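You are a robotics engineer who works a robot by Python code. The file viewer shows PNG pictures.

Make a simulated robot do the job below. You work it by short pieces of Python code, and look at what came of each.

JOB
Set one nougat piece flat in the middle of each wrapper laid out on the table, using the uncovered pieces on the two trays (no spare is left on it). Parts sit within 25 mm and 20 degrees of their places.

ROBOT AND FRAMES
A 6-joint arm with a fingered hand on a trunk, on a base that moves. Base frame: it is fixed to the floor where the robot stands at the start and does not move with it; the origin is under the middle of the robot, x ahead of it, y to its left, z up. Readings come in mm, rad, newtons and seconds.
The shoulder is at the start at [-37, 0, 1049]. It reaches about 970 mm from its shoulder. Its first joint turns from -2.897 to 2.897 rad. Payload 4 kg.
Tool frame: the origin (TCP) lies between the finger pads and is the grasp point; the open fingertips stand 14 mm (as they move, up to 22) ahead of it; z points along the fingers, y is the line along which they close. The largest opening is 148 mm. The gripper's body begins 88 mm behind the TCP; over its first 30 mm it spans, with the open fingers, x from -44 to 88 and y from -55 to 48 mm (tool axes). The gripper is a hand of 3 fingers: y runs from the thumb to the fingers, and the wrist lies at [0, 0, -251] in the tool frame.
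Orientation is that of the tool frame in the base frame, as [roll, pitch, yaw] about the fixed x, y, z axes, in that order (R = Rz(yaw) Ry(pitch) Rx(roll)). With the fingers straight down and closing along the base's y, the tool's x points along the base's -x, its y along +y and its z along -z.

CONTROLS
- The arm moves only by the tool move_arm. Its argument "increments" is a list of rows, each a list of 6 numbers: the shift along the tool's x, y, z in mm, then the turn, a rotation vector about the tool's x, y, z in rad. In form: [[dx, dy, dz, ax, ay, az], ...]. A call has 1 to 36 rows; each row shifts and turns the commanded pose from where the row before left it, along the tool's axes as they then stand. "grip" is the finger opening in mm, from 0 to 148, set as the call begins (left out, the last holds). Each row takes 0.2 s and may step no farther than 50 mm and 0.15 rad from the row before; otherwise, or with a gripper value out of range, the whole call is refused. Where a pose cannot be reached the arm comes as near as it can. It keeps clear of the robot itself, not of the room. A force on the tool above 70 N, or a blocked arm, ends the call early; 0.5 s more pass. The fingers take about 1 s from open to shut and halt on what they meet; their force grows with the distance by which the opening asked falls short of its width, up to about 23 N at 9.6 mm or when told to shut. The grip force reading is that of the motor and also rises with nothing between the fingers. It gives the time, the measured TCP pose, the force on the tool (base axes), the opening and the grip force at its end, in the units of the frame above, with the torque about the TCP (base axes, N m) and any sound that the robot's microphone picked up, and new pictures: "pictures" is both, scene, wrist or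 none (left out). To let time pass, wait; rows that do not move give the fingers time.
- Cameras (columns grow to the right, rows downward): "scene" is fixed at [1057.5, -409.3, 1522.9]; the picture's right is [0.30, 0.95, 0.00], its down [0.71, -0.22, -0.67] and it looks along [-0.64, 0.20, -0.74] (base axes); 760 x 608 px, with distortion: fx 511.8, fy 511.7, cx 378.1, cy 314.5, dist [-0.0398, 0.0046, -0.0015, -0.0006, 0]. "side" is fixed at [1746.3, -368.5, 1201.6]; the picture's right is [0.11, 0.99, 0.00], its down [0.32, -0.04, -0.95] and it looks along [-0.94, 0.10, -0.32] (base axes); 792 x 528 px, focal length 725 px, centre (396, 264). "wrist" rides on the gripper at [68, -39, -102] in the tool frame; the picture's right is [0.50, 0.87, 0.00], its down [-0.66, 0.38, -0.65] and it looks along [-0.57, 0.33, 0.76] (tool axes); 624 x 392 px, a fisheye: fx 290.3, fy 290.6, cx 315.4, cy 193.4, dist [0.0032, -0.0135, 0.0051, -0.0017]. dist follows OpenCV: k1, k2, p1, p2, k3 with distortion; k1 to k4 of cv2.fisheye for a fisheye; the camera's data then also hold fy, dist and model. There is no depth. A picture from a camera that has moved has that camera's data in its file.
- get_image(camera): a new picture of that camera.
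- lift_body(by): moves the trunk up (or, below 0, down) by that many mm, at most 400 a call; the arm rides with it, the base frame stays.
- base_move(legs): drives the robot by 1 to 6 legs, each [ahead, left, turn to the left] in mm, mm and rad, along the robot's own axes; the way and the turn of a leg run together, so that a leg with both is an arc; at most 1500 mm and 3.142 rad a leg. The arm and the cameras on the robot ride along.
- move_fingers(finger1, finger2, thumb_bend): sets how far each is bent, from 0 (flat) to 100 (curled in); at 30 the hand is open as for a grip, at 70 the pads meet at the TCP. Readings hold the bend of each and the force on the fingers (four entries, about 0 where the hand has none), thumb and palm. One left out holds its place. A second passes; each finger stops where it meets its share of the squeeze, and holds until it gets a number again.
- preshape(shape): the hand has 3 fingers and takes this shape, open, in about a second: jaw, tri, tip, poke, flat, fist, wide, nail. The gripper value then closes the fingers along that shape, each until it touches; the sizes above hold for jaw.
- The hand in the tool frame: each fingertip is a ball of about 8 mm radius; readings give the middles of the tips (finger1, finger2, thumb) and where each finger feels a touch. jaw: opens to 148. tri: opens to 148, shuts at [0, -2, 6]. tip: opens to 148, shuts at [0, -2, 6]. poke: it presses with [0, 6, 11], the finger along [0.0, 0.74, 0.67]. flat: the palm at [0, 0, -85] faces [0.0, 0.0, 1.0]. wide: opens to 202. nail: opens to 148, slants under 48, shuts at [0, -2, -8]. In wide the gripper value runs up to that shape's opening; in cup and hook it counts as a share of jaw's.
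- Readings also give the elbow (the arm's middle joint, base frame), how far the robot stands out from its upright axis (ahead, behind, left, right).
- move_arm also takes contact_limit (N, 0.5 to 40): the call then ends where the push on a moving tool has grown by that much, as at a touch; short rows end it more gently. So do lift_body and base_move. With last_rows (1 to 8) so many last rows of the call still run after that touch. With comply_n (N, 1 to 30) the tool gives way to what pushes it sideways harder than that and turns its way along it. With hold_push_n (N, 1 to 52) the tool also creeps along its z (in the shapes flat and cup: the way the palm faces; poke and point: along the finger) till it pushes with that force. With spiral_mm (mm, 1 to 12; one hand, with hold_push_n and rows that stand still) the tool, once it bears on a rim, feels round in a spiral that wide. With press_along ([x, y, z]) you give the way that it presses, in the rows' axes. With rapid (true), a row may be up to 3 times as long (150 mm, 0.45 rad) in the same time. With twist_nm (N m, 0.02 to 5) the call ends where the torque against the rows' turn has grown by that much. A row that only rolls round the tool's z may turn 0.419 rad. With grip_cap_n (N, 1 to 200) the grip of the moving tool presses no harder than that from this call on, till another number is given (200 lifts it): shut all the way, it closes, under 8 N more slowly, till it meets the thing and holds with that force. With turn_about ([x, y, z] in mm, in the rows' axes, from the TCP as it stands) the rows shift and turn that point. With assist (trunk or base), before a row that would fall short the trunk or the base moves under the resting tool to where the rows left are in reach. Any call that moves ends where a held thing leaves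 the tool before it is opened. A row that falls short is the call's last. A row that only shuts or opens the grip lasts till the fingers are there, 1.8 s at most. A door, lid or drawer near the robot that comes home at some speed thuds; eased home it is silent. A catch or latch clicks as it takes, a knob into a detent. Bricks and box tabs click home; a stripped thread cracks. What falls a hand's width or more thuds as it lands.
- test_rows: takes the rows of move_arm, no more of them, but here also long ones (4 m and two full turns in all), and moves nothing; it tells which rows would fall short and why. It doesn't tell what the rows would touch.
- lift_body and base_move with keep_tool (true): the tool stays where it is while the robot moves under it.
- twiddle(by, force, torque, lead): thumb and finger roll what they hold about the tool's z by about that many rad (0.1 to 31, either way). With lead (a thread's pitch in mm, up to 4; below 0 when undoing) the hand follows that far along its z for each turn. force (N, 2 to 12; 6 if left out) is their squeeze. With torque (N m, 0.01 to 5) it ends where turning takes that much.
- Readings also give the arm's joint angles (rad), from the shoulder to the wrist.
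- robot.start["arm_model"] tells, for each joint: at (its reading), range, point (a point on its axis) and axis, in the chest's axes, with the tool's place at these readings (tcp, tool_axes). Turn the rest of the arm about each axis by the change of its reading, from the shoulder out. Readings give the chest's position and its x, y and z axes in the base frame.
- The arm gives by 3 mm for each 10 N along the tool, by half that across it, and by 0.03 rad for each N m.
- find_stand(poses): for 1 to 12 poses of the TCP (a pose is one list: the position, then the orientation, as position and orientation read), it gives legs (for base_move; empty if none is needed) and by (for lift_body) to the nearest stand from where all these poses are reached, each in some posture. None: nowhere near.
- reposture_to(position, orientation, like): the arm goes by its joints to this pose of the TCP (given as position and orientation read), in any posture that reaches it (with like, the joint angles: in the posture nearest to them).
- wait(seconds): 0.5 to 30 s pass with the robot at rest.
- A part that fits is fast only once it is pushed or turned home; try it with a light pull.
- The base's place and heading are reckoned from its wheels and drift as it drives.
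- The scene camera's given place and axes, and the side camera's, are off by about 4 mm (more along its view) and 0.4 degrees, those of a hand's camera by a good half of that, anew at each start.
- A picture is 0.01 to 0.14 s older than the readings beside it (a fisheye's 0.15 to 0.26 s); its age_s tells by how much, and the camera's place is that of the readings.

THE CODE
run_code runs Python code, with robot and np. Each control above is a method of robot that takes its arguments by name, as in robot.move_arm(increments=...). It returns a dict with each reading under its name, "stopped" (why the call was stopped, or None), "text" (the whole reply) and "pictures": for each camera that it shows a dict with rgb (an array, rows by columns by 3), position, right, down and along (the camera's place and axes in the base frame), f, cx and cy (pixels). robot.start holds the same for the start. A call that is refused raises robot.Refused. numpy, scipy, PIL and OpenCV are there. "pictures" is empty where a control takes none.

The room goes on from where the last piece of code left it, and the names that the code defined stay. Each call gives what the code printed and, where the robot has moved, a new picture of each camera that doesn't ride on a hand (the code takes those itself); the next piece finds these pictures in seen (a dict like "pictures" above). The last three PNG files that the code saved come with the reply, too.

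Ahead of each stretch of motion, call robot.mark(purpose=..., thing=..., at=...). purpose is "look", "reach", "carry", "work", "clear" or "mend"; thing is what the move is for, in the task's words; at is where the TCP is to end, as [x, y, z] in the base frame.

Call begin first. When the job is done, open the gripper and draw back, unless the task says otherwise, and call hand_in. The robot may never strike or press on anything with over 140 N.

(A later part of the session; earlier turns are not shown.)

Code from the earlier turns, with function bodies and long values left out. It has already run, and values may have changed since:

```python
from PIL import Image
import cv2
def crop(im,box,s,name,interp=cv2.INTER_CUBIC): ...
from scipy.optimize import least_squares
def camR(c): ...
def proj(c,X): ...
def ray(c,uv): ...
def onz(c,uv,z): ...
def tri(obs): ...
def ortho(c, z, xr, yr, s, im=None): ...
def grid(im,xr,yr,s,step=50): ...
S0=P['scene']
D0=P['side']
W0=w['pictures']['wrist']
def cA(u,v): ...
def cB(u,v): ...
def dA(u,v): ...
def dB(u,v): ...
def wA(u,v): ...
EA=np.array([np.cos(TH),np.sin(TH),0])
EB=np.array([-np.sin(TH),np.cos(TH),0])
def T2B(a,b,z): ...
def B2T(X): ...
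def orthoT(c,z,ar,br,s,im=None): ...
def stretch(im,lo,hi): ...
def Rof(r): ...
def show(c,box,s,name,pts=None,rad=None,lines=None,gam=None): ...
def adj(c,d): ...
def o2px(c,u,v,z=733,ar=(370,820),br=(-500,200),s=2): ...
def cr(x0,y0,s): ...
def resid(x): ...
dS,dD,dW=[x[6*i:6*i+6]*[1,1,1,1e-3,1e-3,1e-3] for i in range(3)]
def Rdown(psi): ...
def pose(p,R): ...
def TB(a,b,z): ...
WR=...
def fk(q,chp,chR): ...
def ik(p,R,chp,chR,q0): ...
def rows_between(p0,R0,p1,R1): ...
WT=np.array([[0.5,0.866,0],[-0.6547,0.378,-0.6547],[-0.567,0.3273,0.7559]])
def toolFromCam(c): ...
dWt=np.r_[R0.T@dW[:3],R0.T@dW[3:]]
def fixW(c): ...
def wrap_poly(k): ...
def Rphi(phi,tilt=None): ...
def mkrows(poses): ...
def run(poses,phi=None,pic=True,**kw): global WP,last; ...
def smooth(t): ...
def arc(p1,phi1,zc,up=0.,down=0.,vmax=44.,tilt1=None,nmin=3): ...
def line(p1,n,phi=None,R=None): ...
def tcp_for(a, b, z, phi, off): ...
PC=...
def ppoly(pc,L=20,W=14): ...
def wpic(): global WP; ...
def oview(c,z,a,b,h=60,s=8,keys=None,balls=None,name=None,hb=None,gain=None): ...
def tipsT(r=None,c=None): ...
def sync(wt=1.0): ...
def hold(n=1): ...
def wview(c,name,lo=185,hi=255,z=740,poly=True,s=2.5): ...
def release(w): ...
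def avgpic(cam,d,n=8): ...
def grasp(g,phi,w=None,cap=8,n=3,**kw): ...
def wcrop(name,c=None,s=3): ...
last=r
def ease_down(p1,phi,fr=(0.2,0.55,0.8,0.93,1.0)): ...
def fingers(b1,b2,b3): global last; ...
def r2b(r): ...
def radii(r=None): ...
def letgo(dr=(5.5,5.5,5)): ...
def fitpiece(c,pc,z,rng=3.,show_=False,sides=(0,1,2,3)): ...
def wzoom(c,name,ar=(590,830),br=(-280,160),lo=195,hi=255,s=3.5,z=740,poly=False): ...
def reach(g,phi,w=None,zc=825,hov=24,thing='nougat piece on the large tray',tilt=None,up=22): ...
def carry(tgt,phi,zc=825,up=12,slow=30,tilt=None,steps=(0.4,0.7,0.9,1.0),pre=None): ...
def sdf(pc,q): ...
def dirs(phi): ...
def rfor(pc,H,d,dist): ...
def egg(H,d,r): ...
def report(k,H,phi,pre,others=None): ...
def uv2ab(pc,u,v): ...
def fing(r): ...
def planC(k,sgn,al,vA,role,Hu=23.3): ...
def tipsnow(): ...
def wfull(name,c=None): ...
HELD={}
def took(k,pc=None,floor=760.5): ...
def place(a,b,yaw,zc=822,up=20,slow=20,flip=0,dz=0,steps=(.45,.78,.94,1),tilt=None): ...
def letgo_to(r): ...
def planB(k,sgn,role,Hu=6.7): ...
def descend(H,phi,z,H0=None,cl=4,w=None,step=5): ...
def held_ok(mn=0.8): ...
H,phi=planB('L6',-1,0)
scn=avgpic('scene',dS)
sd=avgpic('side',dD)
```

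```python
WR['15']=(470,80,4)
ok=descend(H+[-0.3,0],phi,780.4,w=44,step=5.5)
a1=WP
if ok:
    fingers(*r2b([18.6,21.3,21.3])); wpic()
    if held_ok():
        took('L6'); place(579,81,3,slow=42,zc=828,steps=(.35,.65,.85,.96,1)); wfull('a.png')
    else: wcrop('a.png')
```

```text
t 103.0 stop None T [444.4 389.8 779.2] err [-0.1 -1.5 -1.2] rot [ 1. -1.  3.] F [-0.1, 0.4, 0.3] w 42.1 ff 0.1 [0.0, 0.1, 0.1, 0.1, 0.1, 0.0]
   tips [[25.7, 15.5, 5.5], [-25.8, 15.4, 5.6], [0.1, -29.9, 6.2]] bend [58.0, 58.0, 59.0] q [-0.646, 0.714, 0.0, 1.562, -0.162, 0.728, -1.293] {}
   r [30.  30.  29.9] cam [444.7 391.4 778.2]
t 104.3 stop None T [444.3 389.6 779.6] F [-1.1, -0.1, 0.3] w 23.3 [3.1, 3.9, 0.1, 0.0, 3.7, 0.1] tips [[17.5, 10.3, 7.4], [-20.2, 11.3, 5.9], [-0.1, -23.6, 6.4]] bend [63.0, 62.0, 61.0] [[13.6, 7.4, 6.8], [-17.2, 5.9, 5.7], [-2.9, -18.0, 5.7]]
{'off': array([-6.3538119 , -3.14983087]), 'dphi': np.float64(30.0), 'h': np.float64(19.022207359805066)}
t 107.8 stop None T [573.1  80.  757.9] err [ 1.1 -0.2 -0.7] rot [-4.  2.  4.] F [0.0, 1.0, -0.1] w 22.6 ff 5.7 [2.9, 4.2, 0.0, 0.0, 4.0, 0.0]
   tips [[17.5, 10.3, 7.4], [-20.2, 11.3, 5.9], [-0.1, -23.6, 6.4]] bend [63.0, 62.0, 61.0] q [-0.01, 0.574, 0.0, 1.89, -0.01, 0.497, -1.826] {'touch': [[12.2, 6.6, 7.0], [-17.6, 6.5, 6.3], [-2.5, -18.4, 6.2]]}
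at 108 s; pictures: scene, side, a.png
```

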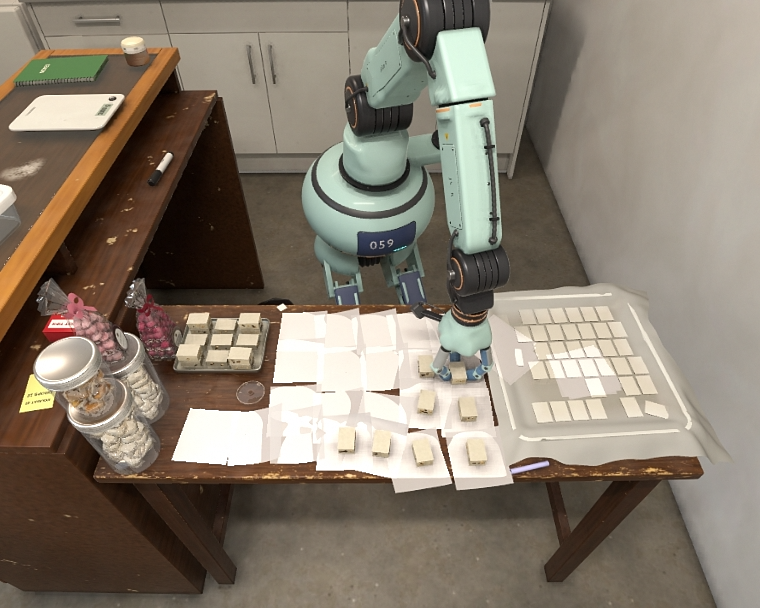

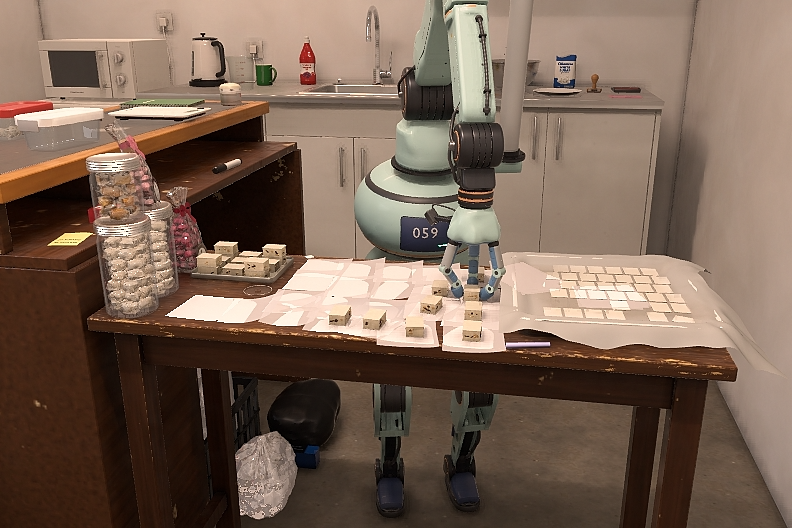

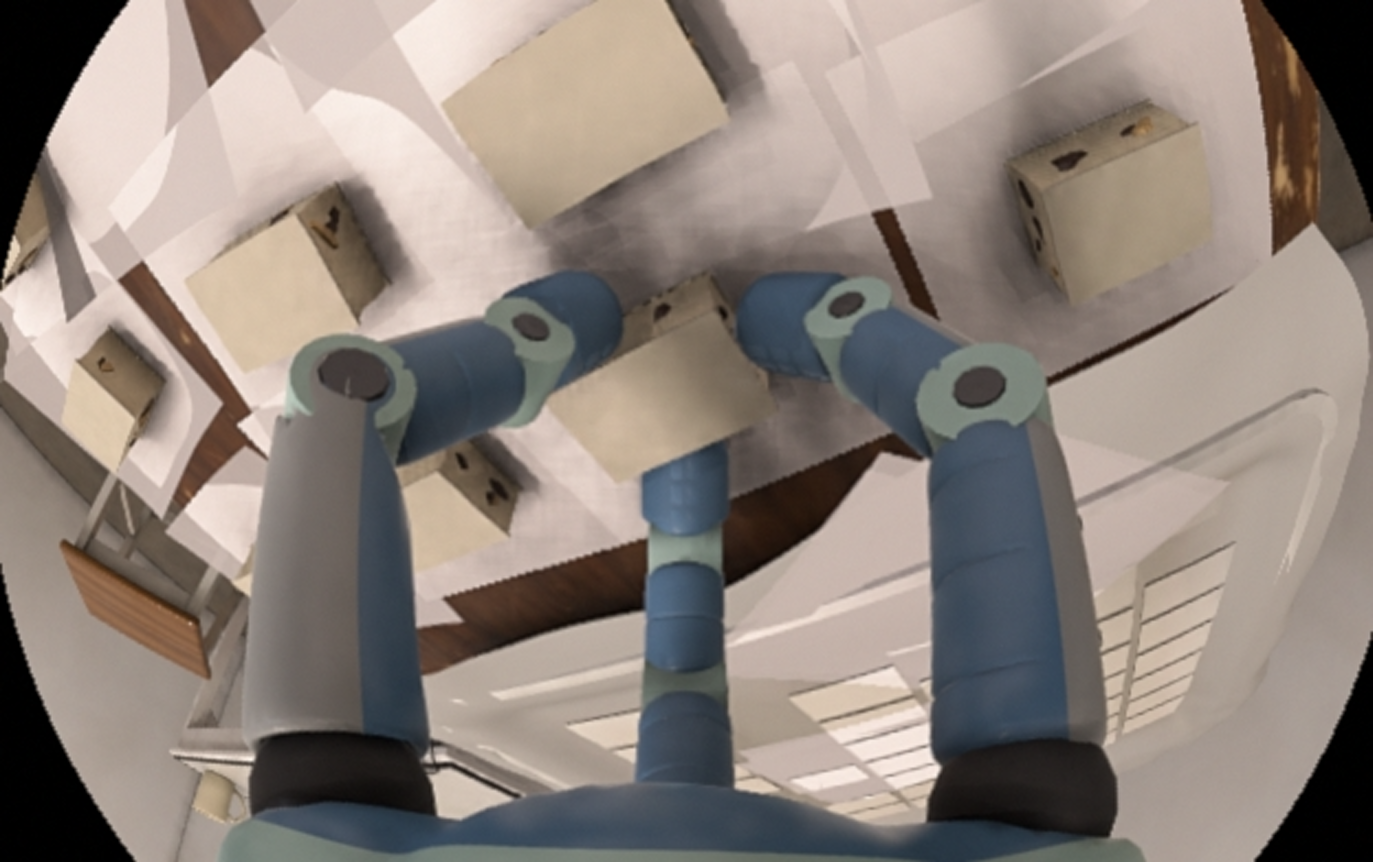

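```python
letgo((5.5,5.5,5.5))
scn=avgpic('scene',dS)
for k in list(PC):
    if k[0]=='T' or k in('FC','MC','NC','ML','MR'):
        PC[k]=fitpiece(scn,PC[k],PC[k][3],rng=1.5); print(k,np.array(PC[k]))
H,phi=planB('TNR',1,0); print(H,phi); 
TH_S='nougat piece on the small tray'
reach(TB(*H,781.2),phi,zc=826,up=26,hov=34,thing=TH_S)
WS1=WP
wfull('a.png')
oview(fixW(WP),779,520,-350,80,6,balls=tipsT(c=WP),name='b.png',hb=100)
scn=avgpic('scene',dS); wview(scn,'c.png',lo=150)
```

```text
t 108.7 stop None T [573.   79.9 758. ] F [0.0, 0.7, -0.7] w 34.0 [0.1, 0.0, 0.1, 0.1, 0.1, 0.0] tips [[22.6, 12.7, 5.5], [-25.8, 14.9, 4.6], [0.3, -30.1, 5.9]] bend [60.0, 58.0, 58.0] None
TFL [ 467.2 -422.5   91.   779. ]
TFR [ 467.  -320.7   91.   779. ]
TNL [ 547.  -422.5   89.5  779. ]
TNR [ 554.5 -323.8   86.5  779. ]
FC [ 468.6 -371.8   88.5  761. ]
ML [ 506.  -422.5   90.   761. ]
MC [ 506.6 -371.5   91.   761. ]
MR [ 506.7 -320.7   89.   761. ]
NC [ 547. -372.   90.  761.]
[ 554.90902521 -317.11249685] -63.5
t 112.4 stop None T [ 558.2 -316.8  815.2] err [3.3 0.3 0. ] rot [-1. -1.  5.] F [-0.1, -0.7, 0.6] w 33.6 ff 0.0 [0.0, 0.1, 0.1, 0.0, 0.0, 0.0]
   tips [[22.6, 12.7, 5.5], [-25.8, 14.9, 4.6], [0.3, -30.1, 5.9]] bend [60.0, 58.0, 58.0] q [0.831, 0.559, 0.0, 1.799, 0.213, 0.67, -1.154] {}
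at 112 s; pictures: scene, side, a.png, b.png, c.png
```

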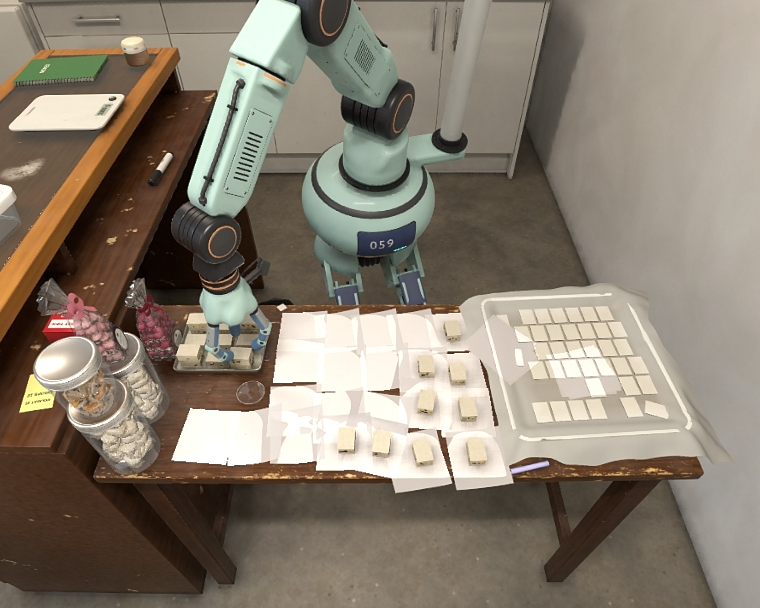

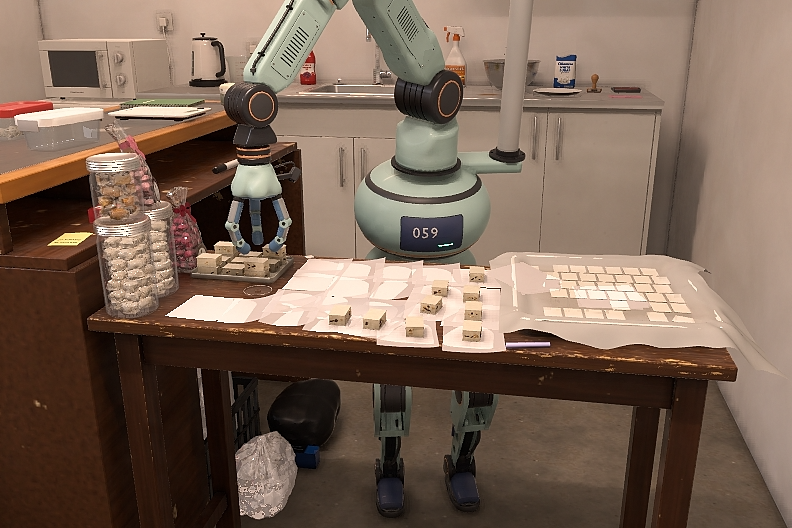

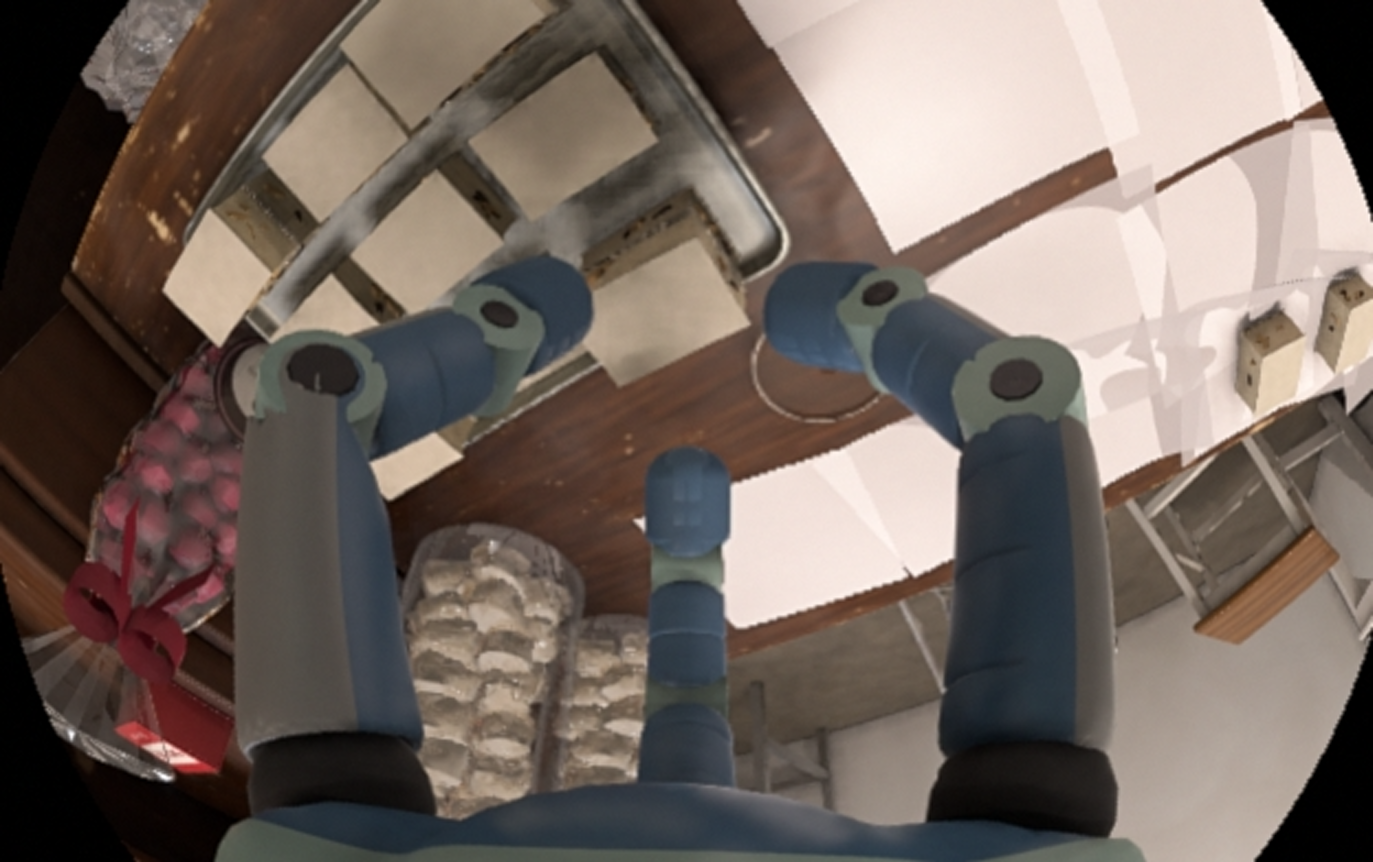

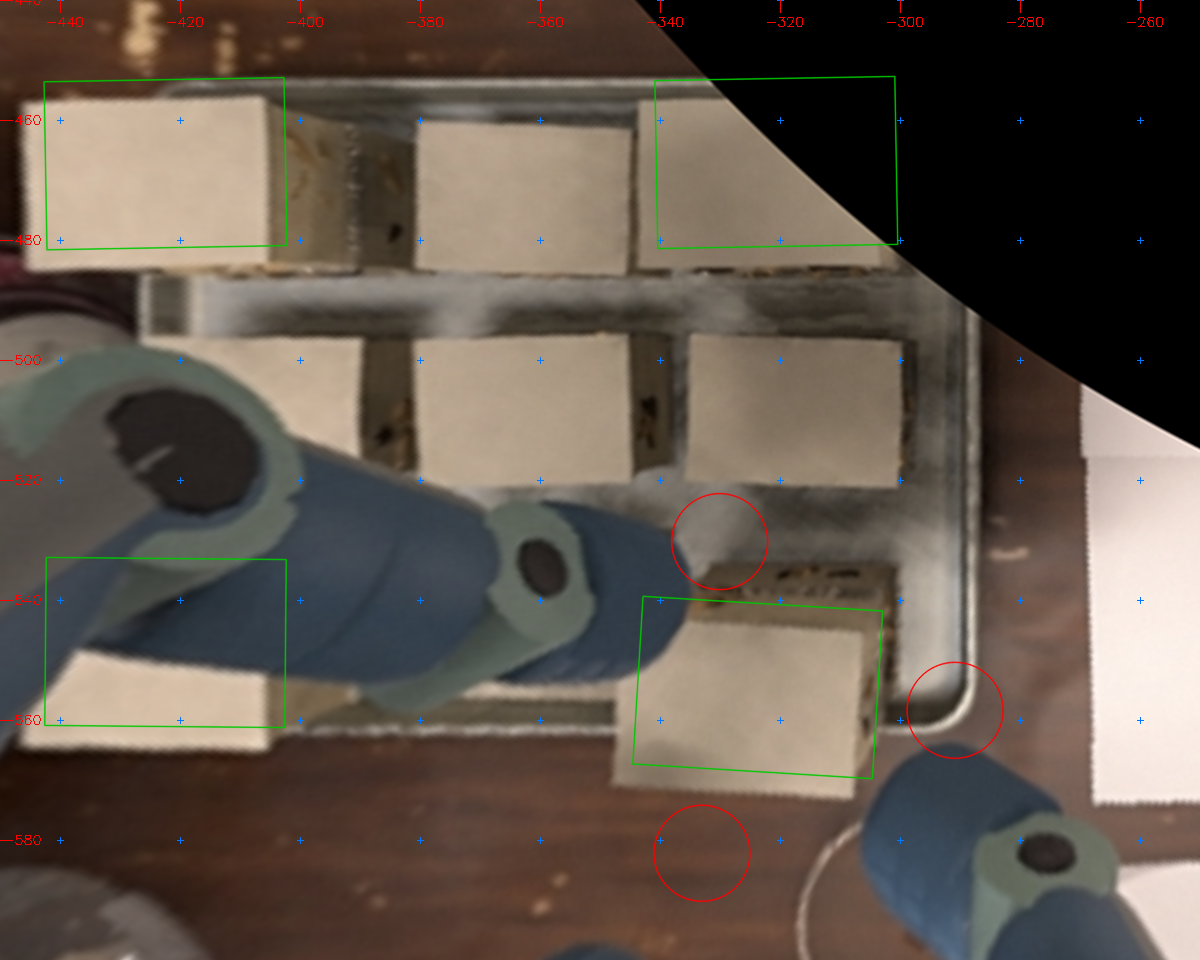

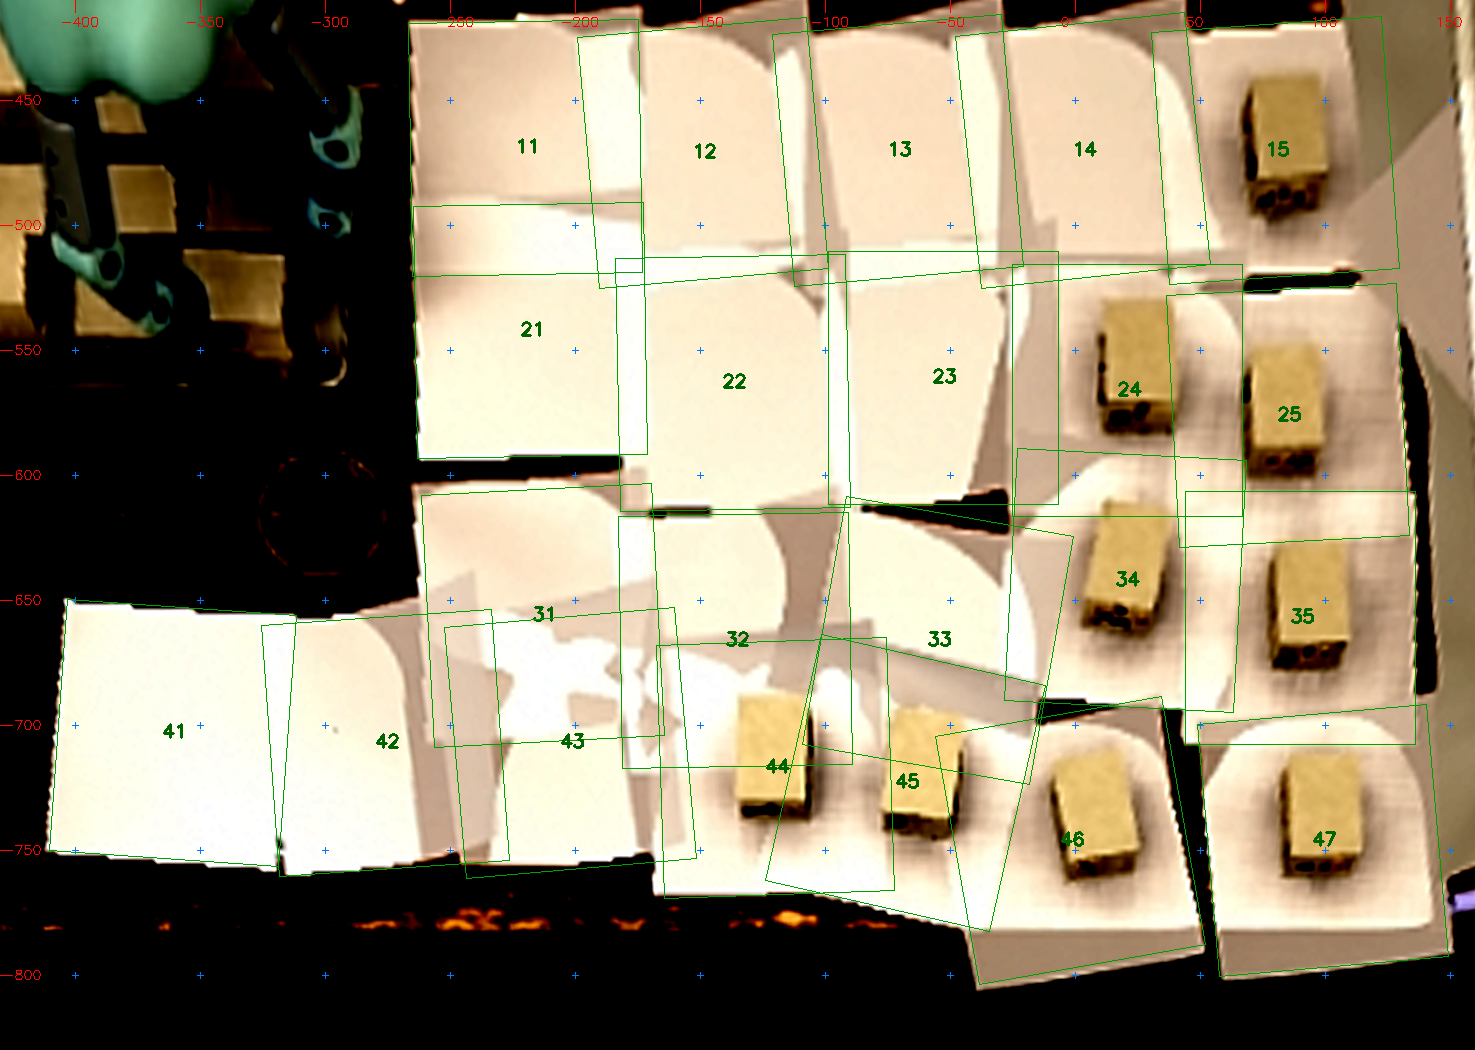

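```python
CT=dict(W0); CT['position']=np.array([68,-39.3,-102.]); CT['right'],CT['down'],CT['along']=WT/np.linalg.norm(WT,axis=1)[:,None]
def px(s): return lambda u,v: np.array([(u+.5)/s-.5,(v+.5)/s-.5])
q22=px(2.2); q25=px(2.5)
GR=[ # corners, touches, z of the top face in the tool frame
([q22(615,277),q22(770,274),q22(762,443),q22(633,444)],[(18.4,7.0),(-11.9,8.4),(3.5,-16.3)],1.8),
([q22(716,308),q22(777,408),q22(620,484)],[(12.9,7.0),(-17.4,6.2),(-2.7,-18.2)],1.0),
([q22(677,347),q22(865,277),q22(904,378),q22(735,441)],[(37.5,20.5),(-4.5,9.8),(5.2,-4.2)],2.2),
([q22(653,401),q22(785,399),q22(776,524),q22(663,528)],[(3.3,7.8),(-36.8,21.0),(-6.2,-5.6)],2.7),
([q25(841,367),q25(966,427),q25(855,558),q25(738,511)],[(18.3,14.2),(-21.8,17.3),(0,0.3)],3.6),
([q25(835,357),q25(963,425),q25(830,560),q25(712,512)],[(21,14),(-20.3,13.7),(0.5,-4.6)],-1.0)]
def rect(x,y,t,L,W):
    u=np.array([np.cos(t),np.sin(t)]); v=np.array([-u[1],u[0]]); return np.array([[x,y]+i*L*u+j*W*v for i,j in [(-1,-1),(-1,1),(1,1),(1,-1)]])
def sdf2(x,y,t,L,W,q):
    u=np.array([np.cos(t),np.sin(t)]); v=np.array([-u[1],u[0]]); d=np.asarray(q)-[x,y]; a=abs(d@u)-L; b=abs(d@v)-W
    return np.hypot(max(a,0),max(b,0))+min(max(a,b),0)
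c0=adj(CT,dWt); init=[]; assign=[]
for cs,ts,z in GR:
    Q=np.array([onz(c0,c,z)[:2] for c in cs]); ctr=(Q[0]+Q[2])/2
    e1,e2=Q[1]-Q[0],Q[2]-Q[1]; e=e1 if np.linalg.norm(e1)>np.linalg.norm(e2) else e2
    t=np.arctan2(e[1],e[0]); Rr=rect(*ctr,t,20,14); assign.append([int(np.argmin(np.linalg.norm(Rr-q,axis=1))) for q in Q]); init+=[*ctr,t,z,0,0]
    print(np.linalg.norm(e1).round(1),np.linalg.norm(e2).round(1),[round(sdf2(*ctr,t,20,14,q),1) for q in ts])
def res2(x):
    d=x[:6]*[1,1,1,1e-3,1e-3,1e-3]; c=adj(CT,d); L,W,g_=x[6:9]
    r=list((x[:3]-dWt[:3])/2)+list((x[3:6]-dWt[3:]*1e3)/3)+[(L-19.7)/.3,(W-13.8)/.3,g_/.5]
    for i,(cs,ts,z) in enumerate(GR):
        X,Y,t,Z,tx,ty=x[9+6*i:15+6*i]; Rr=rect(X,Y,t,L,W)[assign[i]]
        P3=np.c_[Rr,Z+(Rr-[X,Y])@[tx,ty]]
        r+=list(((proj(c,P3)-np.array(cs))/.7).ravel())+[(sdf2(X,Y,t,L,W,q)-g_)/.6 for q in ts]+[(Z-z)/1.2,tx/.04,ty/.04]
    return np.array(r)
s2=least_squares(res2,np.r_[dWt[:3],dWt[3:]*1e3,19.7,13.8,0,init],loss='soft_l1')
print(dWt[:3].round(1),(dWt[3:]*1e3).round(1)); print(s2.x[:9].round(2)); print(s2.x[9:].reshape(-1,6).round(2)); print(res2(s2.x).round(1))
```

```text
28.0 41.1 [np.float64(-0.5), np.float64(-2.5), np.float64(0.2)]
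27.1 41.1 [np.float64(2.0), np.float64(-3.2), np.float64(3.6)]
38.3 26.1 [np.float64(0.8), np.float64(-0.3), np.float64(-0.2)]
27.5 40.0 [np.float64(4.8), np.float64(-3.9), np.float64(4.0)]
26.5 38.9 [np.float64(1.4), np.float64(-1.2), np.float64(2.5)]
26.4 40.2 [np.float64(1.9), np.float64(-0.7), np.float64(2.3)]
[-0.8  2.5  1. ] [-0.3  1.3 -1.2]
[ 0.92  0.83  1.11 -0.39  2.09 -0.79 19.71 13.73  0.61]
[[ 6.240e+00 -1.910e+00  2.590e+00  9.800e-01  2.000e-02 -3.000e-02]
 [-5.020e+00 -3.010e+00 -2.610e+00  7.400e-01  7.000e-02  3.000e-02]
 [ 1.558e+01  1.605e+01  5.800e-01  3.460e+00 -1.000e-02 -0.000e+00]
 [-1.542e+01  1.695e+01  2.590e+00  1.120e+00  1.000e-02 -0.000e+00]
 [-1.630e+00  1.544e+01  3.120e+00  4.630e+00 -2.000e-02  1.000e-02]
 [ 9.800e-01  1.007e+01 -3.080e+00 -8.100e-01  2.000e-02  7.000e-02]]
[ 0.9 -0.8  0.1 -0.   0.2  0.1  0.  -0.2  1.2  0.8  0.1 -0.6  0.3 -0.4
 -0.3  0.4  0.  -0.7  0.9 -1.1 -0.7  0.6 -0.7 -0.3 -0.1  0.6  0.3 -0.1
 -0.4  0.3 -0.2 -0.1 -0.2  1.7  0.7  0.   0.8  1.  -2.9  0.2  0.6 -0.3
 -0.3  0.7 -0.2 -0.8  1.1 -0.3 -0.  -0.6  0.2  0.6 -0.5 -0.6  0.3  0.5
 -0.5  0.7  0.   0.  -1.3  0.2 -0.  -0.7 -0.9  0.8  0.6 -0.4 -0.5 -0.2
  1.  -0.6 -0.2  1.3  0.9 -0.4  0.2  0.1 -0.3 -1.5  1.   0.6 -0.  -0.2
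 -0.1 -0.2  1.2  0.5  0.2  0.4  1.8]
at 112 s; pictures: none, as the robot has not moved
```

```python
dWt=s2.x[:6]*[1,1,1,1e-3,1e-3,1e-3]
sh=np.array([0.5,-2.2]); dS=dS.copy(); dD=dD.copy()
dS[:3]+=sh[0]*EA+sh[1]*EB; dD[:3]+=sh[0]*EA+sh[1]*EB
for k in PC: PC[k]=(PC[k][0]+sh[0],PC[k][1]+sh[1])+tuple(PC[k][2:])
for k in WR: WR[k]=(WR[k][0]+sh[0],WR[k][1]+sh[1],WR[k][2])
S1=adj(S0,dS); D1=adj(D0,dD)
PC['NR']=(555,-325.7,87,761)
Wv=fixW(avgpic('wrist',None))
oview(Wv,779,515,-365,75,7,balls=tipsT(c=WP),name='a.png',hb=100)
oview(Wv,761,515,-365,75,7,name='b.png',hb=100)
def pair(cs,z,a,b,h,hb,s,name):
    Image.fromarray(np.vstack([oview(c,z,a,b,h,s,keys=[],hb=hb) for c in cs])).save(name)
pair([Wv,S1],750,530,-320,55,70,7,'c.png')
```

```text
at 112 s; pictures: a.png, b.png, c.png
```

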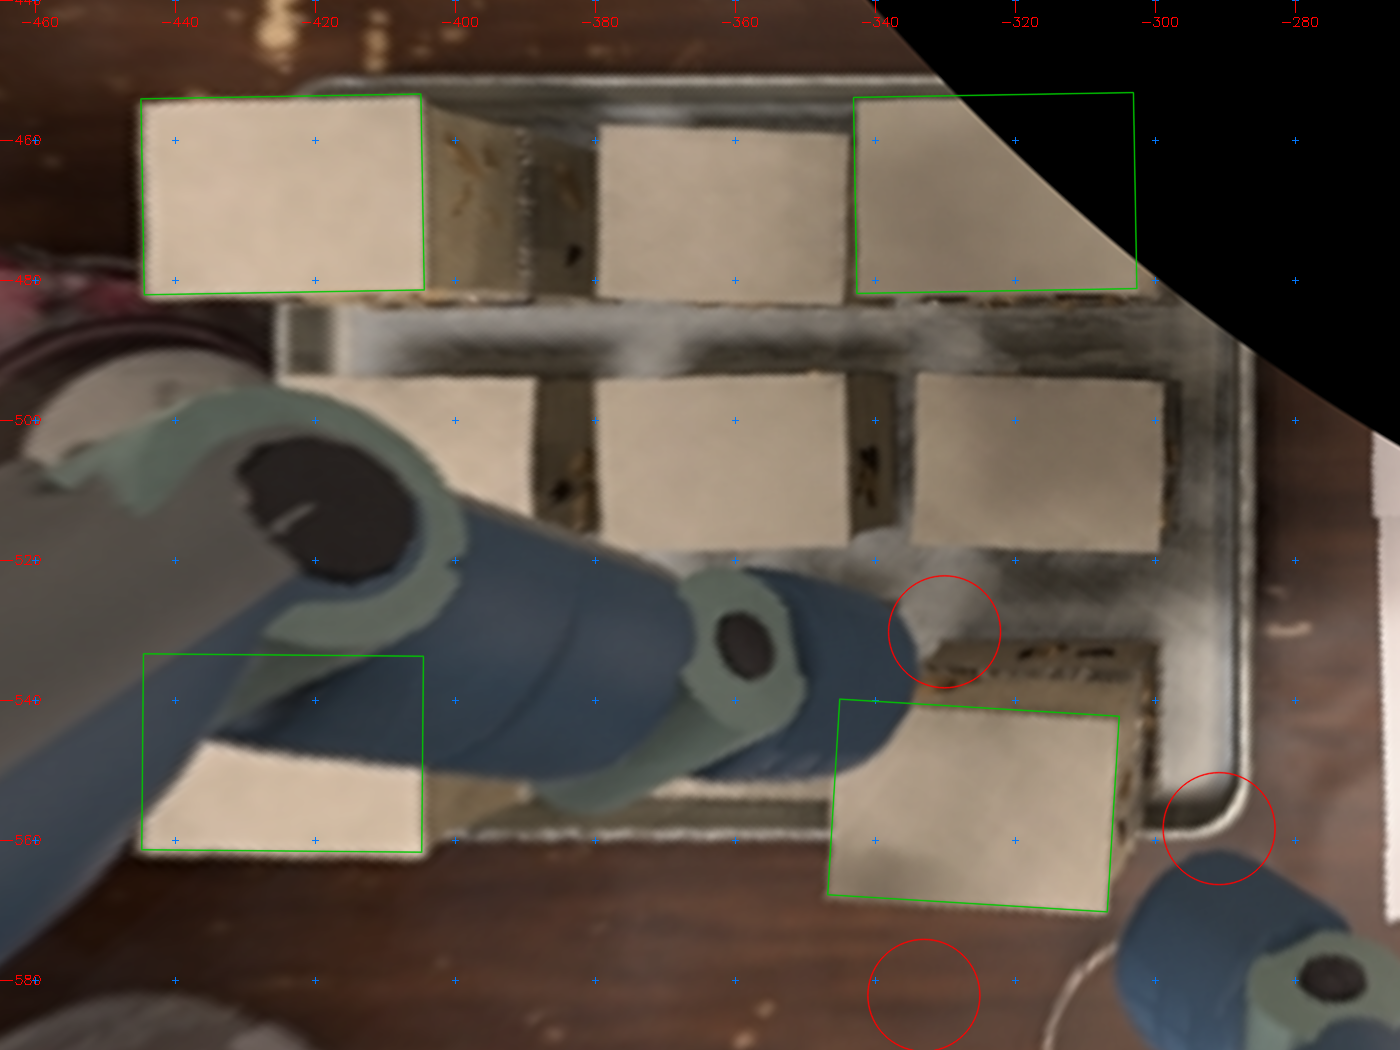

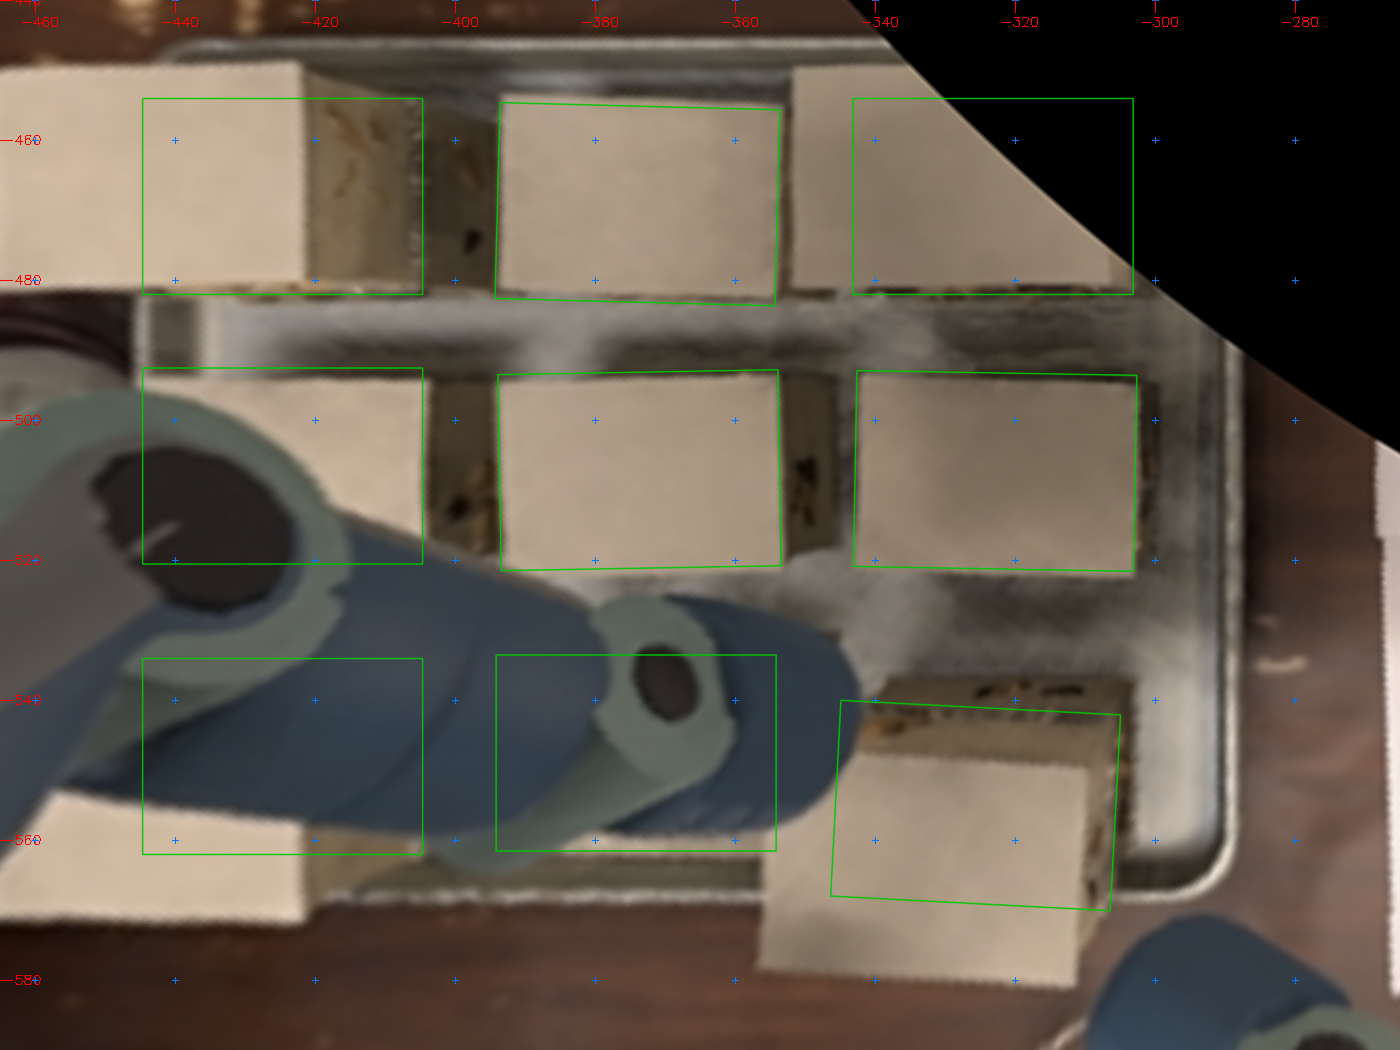

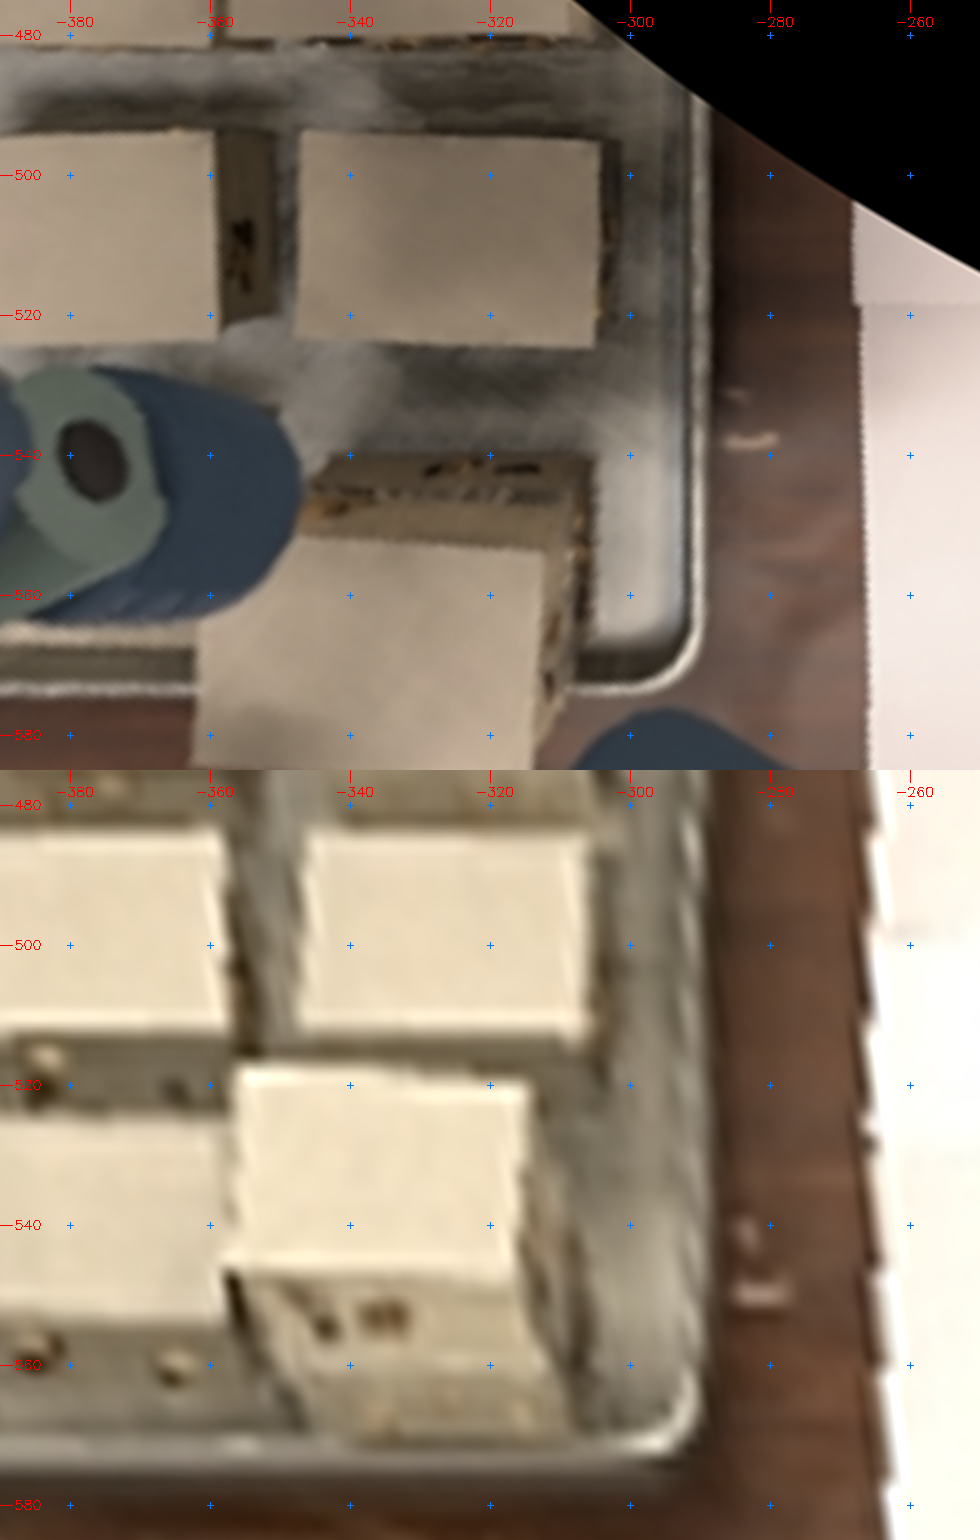

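```python
PC['TNR']=(555.2,-326.0,86.5,779)
H,phi=planB('TNR',1,0); report('TNR',H,phi,[30,30,30])
ok=descend(H+[-0.8,0],phi,780.8,w=44,step=6)
a1=WP
if ok:
    fingers(*r2b([18.6,21.3,21.3])); wpic()
    Image.fromarray(cv2.resize(np.vstack([a1['rgb'][60:260,150:480],WP['rgb'][60:260,150:480]]),None,fx=3.2,fy=3.2,interpolation=cv2.INTER_CUBIC)).save('b.png')
    if held_ok():
        took('TNR',floor=761); HELD['dphi']+=180
        place(660,-56,-10,zc=815,up=14,slow=24,dz=0.3); wfull('a.png')
```

```text
f1 touch r 21.4 at uv [28.1  0. ]  pre r 30.0 own gap 8.7  others (67.9, 'TFR')
  f2 touch r 25.5 at uv [ -6.1 -22.1]  pre r 30.0 own gap 4.0  others (62.4, 'TNL')
  f3 touch r 25.5 at uv [-6.1 22.1]  pre r 30.0 own gap 4.0  others (35.7, 'TFR')
t 114.1 stop None T [ 557.3 -319.6  779.9] err [ 2.5 -0.3 -0.9] rot [ 1. -0.  5.] F [-0.1, -0.4, -0.8] w 44.8 ff 0.1 [0.0, 0.0, 0.0, 0.1, 0.0, 0.0]
   tips [[26.1, 15.0, 6.4], [-25.8, 14.9, 4.6], [0.3, -30.1, 5.9]] bend [58.0, 58.0, 58.0] q [0.826, 0.63, 0.0, 1.794, 0.234, 0.607, -1.175] {}
   r [30.1 29.8 30.1] cam [ 557.3 -319.8  779.2]
t 115.3 stop None T [ 556.7 -319.7  781.1] F [0.7, 1.2, 0.1] w 23.2 [3.4, 3.3, 0.0, 0.0, 3.0, 0.1] tips [[18.3, 10.4, 7.1], [-20.6, 12.1, 6.1], [-0.5, -23.4, 5.9]] bend [63.0, 62.0, 62.0] [[13.5, 7.0, 7.3], [-16.6, 5.9, 5.5], [-2.7, -17.8, 5.9]]
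{'off': array([-5.93162579, -3.57337141]), 'dphi': -150.0, 'h': np.float64(19.439382279371785)}
t 119.2 stop None T [654.1 -53.4 761.1] err [0.9 1.3 1.8] rot [ 1. -1.  1.] F [-0.6, 0.5, 0.3] w 22.8 ff 5.9 [4.0, 3.9, 0.0, 0.0, 3.6, 0.0]
   tips [[18.3, 10.4, 7.1], [-19.9, 11.4, 6.2], [-0.5, -23.4, 5.9]] bend [63.0, 62.0, 62.0] q [0.279, 0.674, 0.0, 1.667, 0.086, 0.63, -1.962] {'touch': [[11.6, 7.1, 6.2], [-16.9, 6.6, 6.2], [-3.0, -18.3, 5.8]]}
at 119 s; pictures: scene, side, b.png, a.png
```

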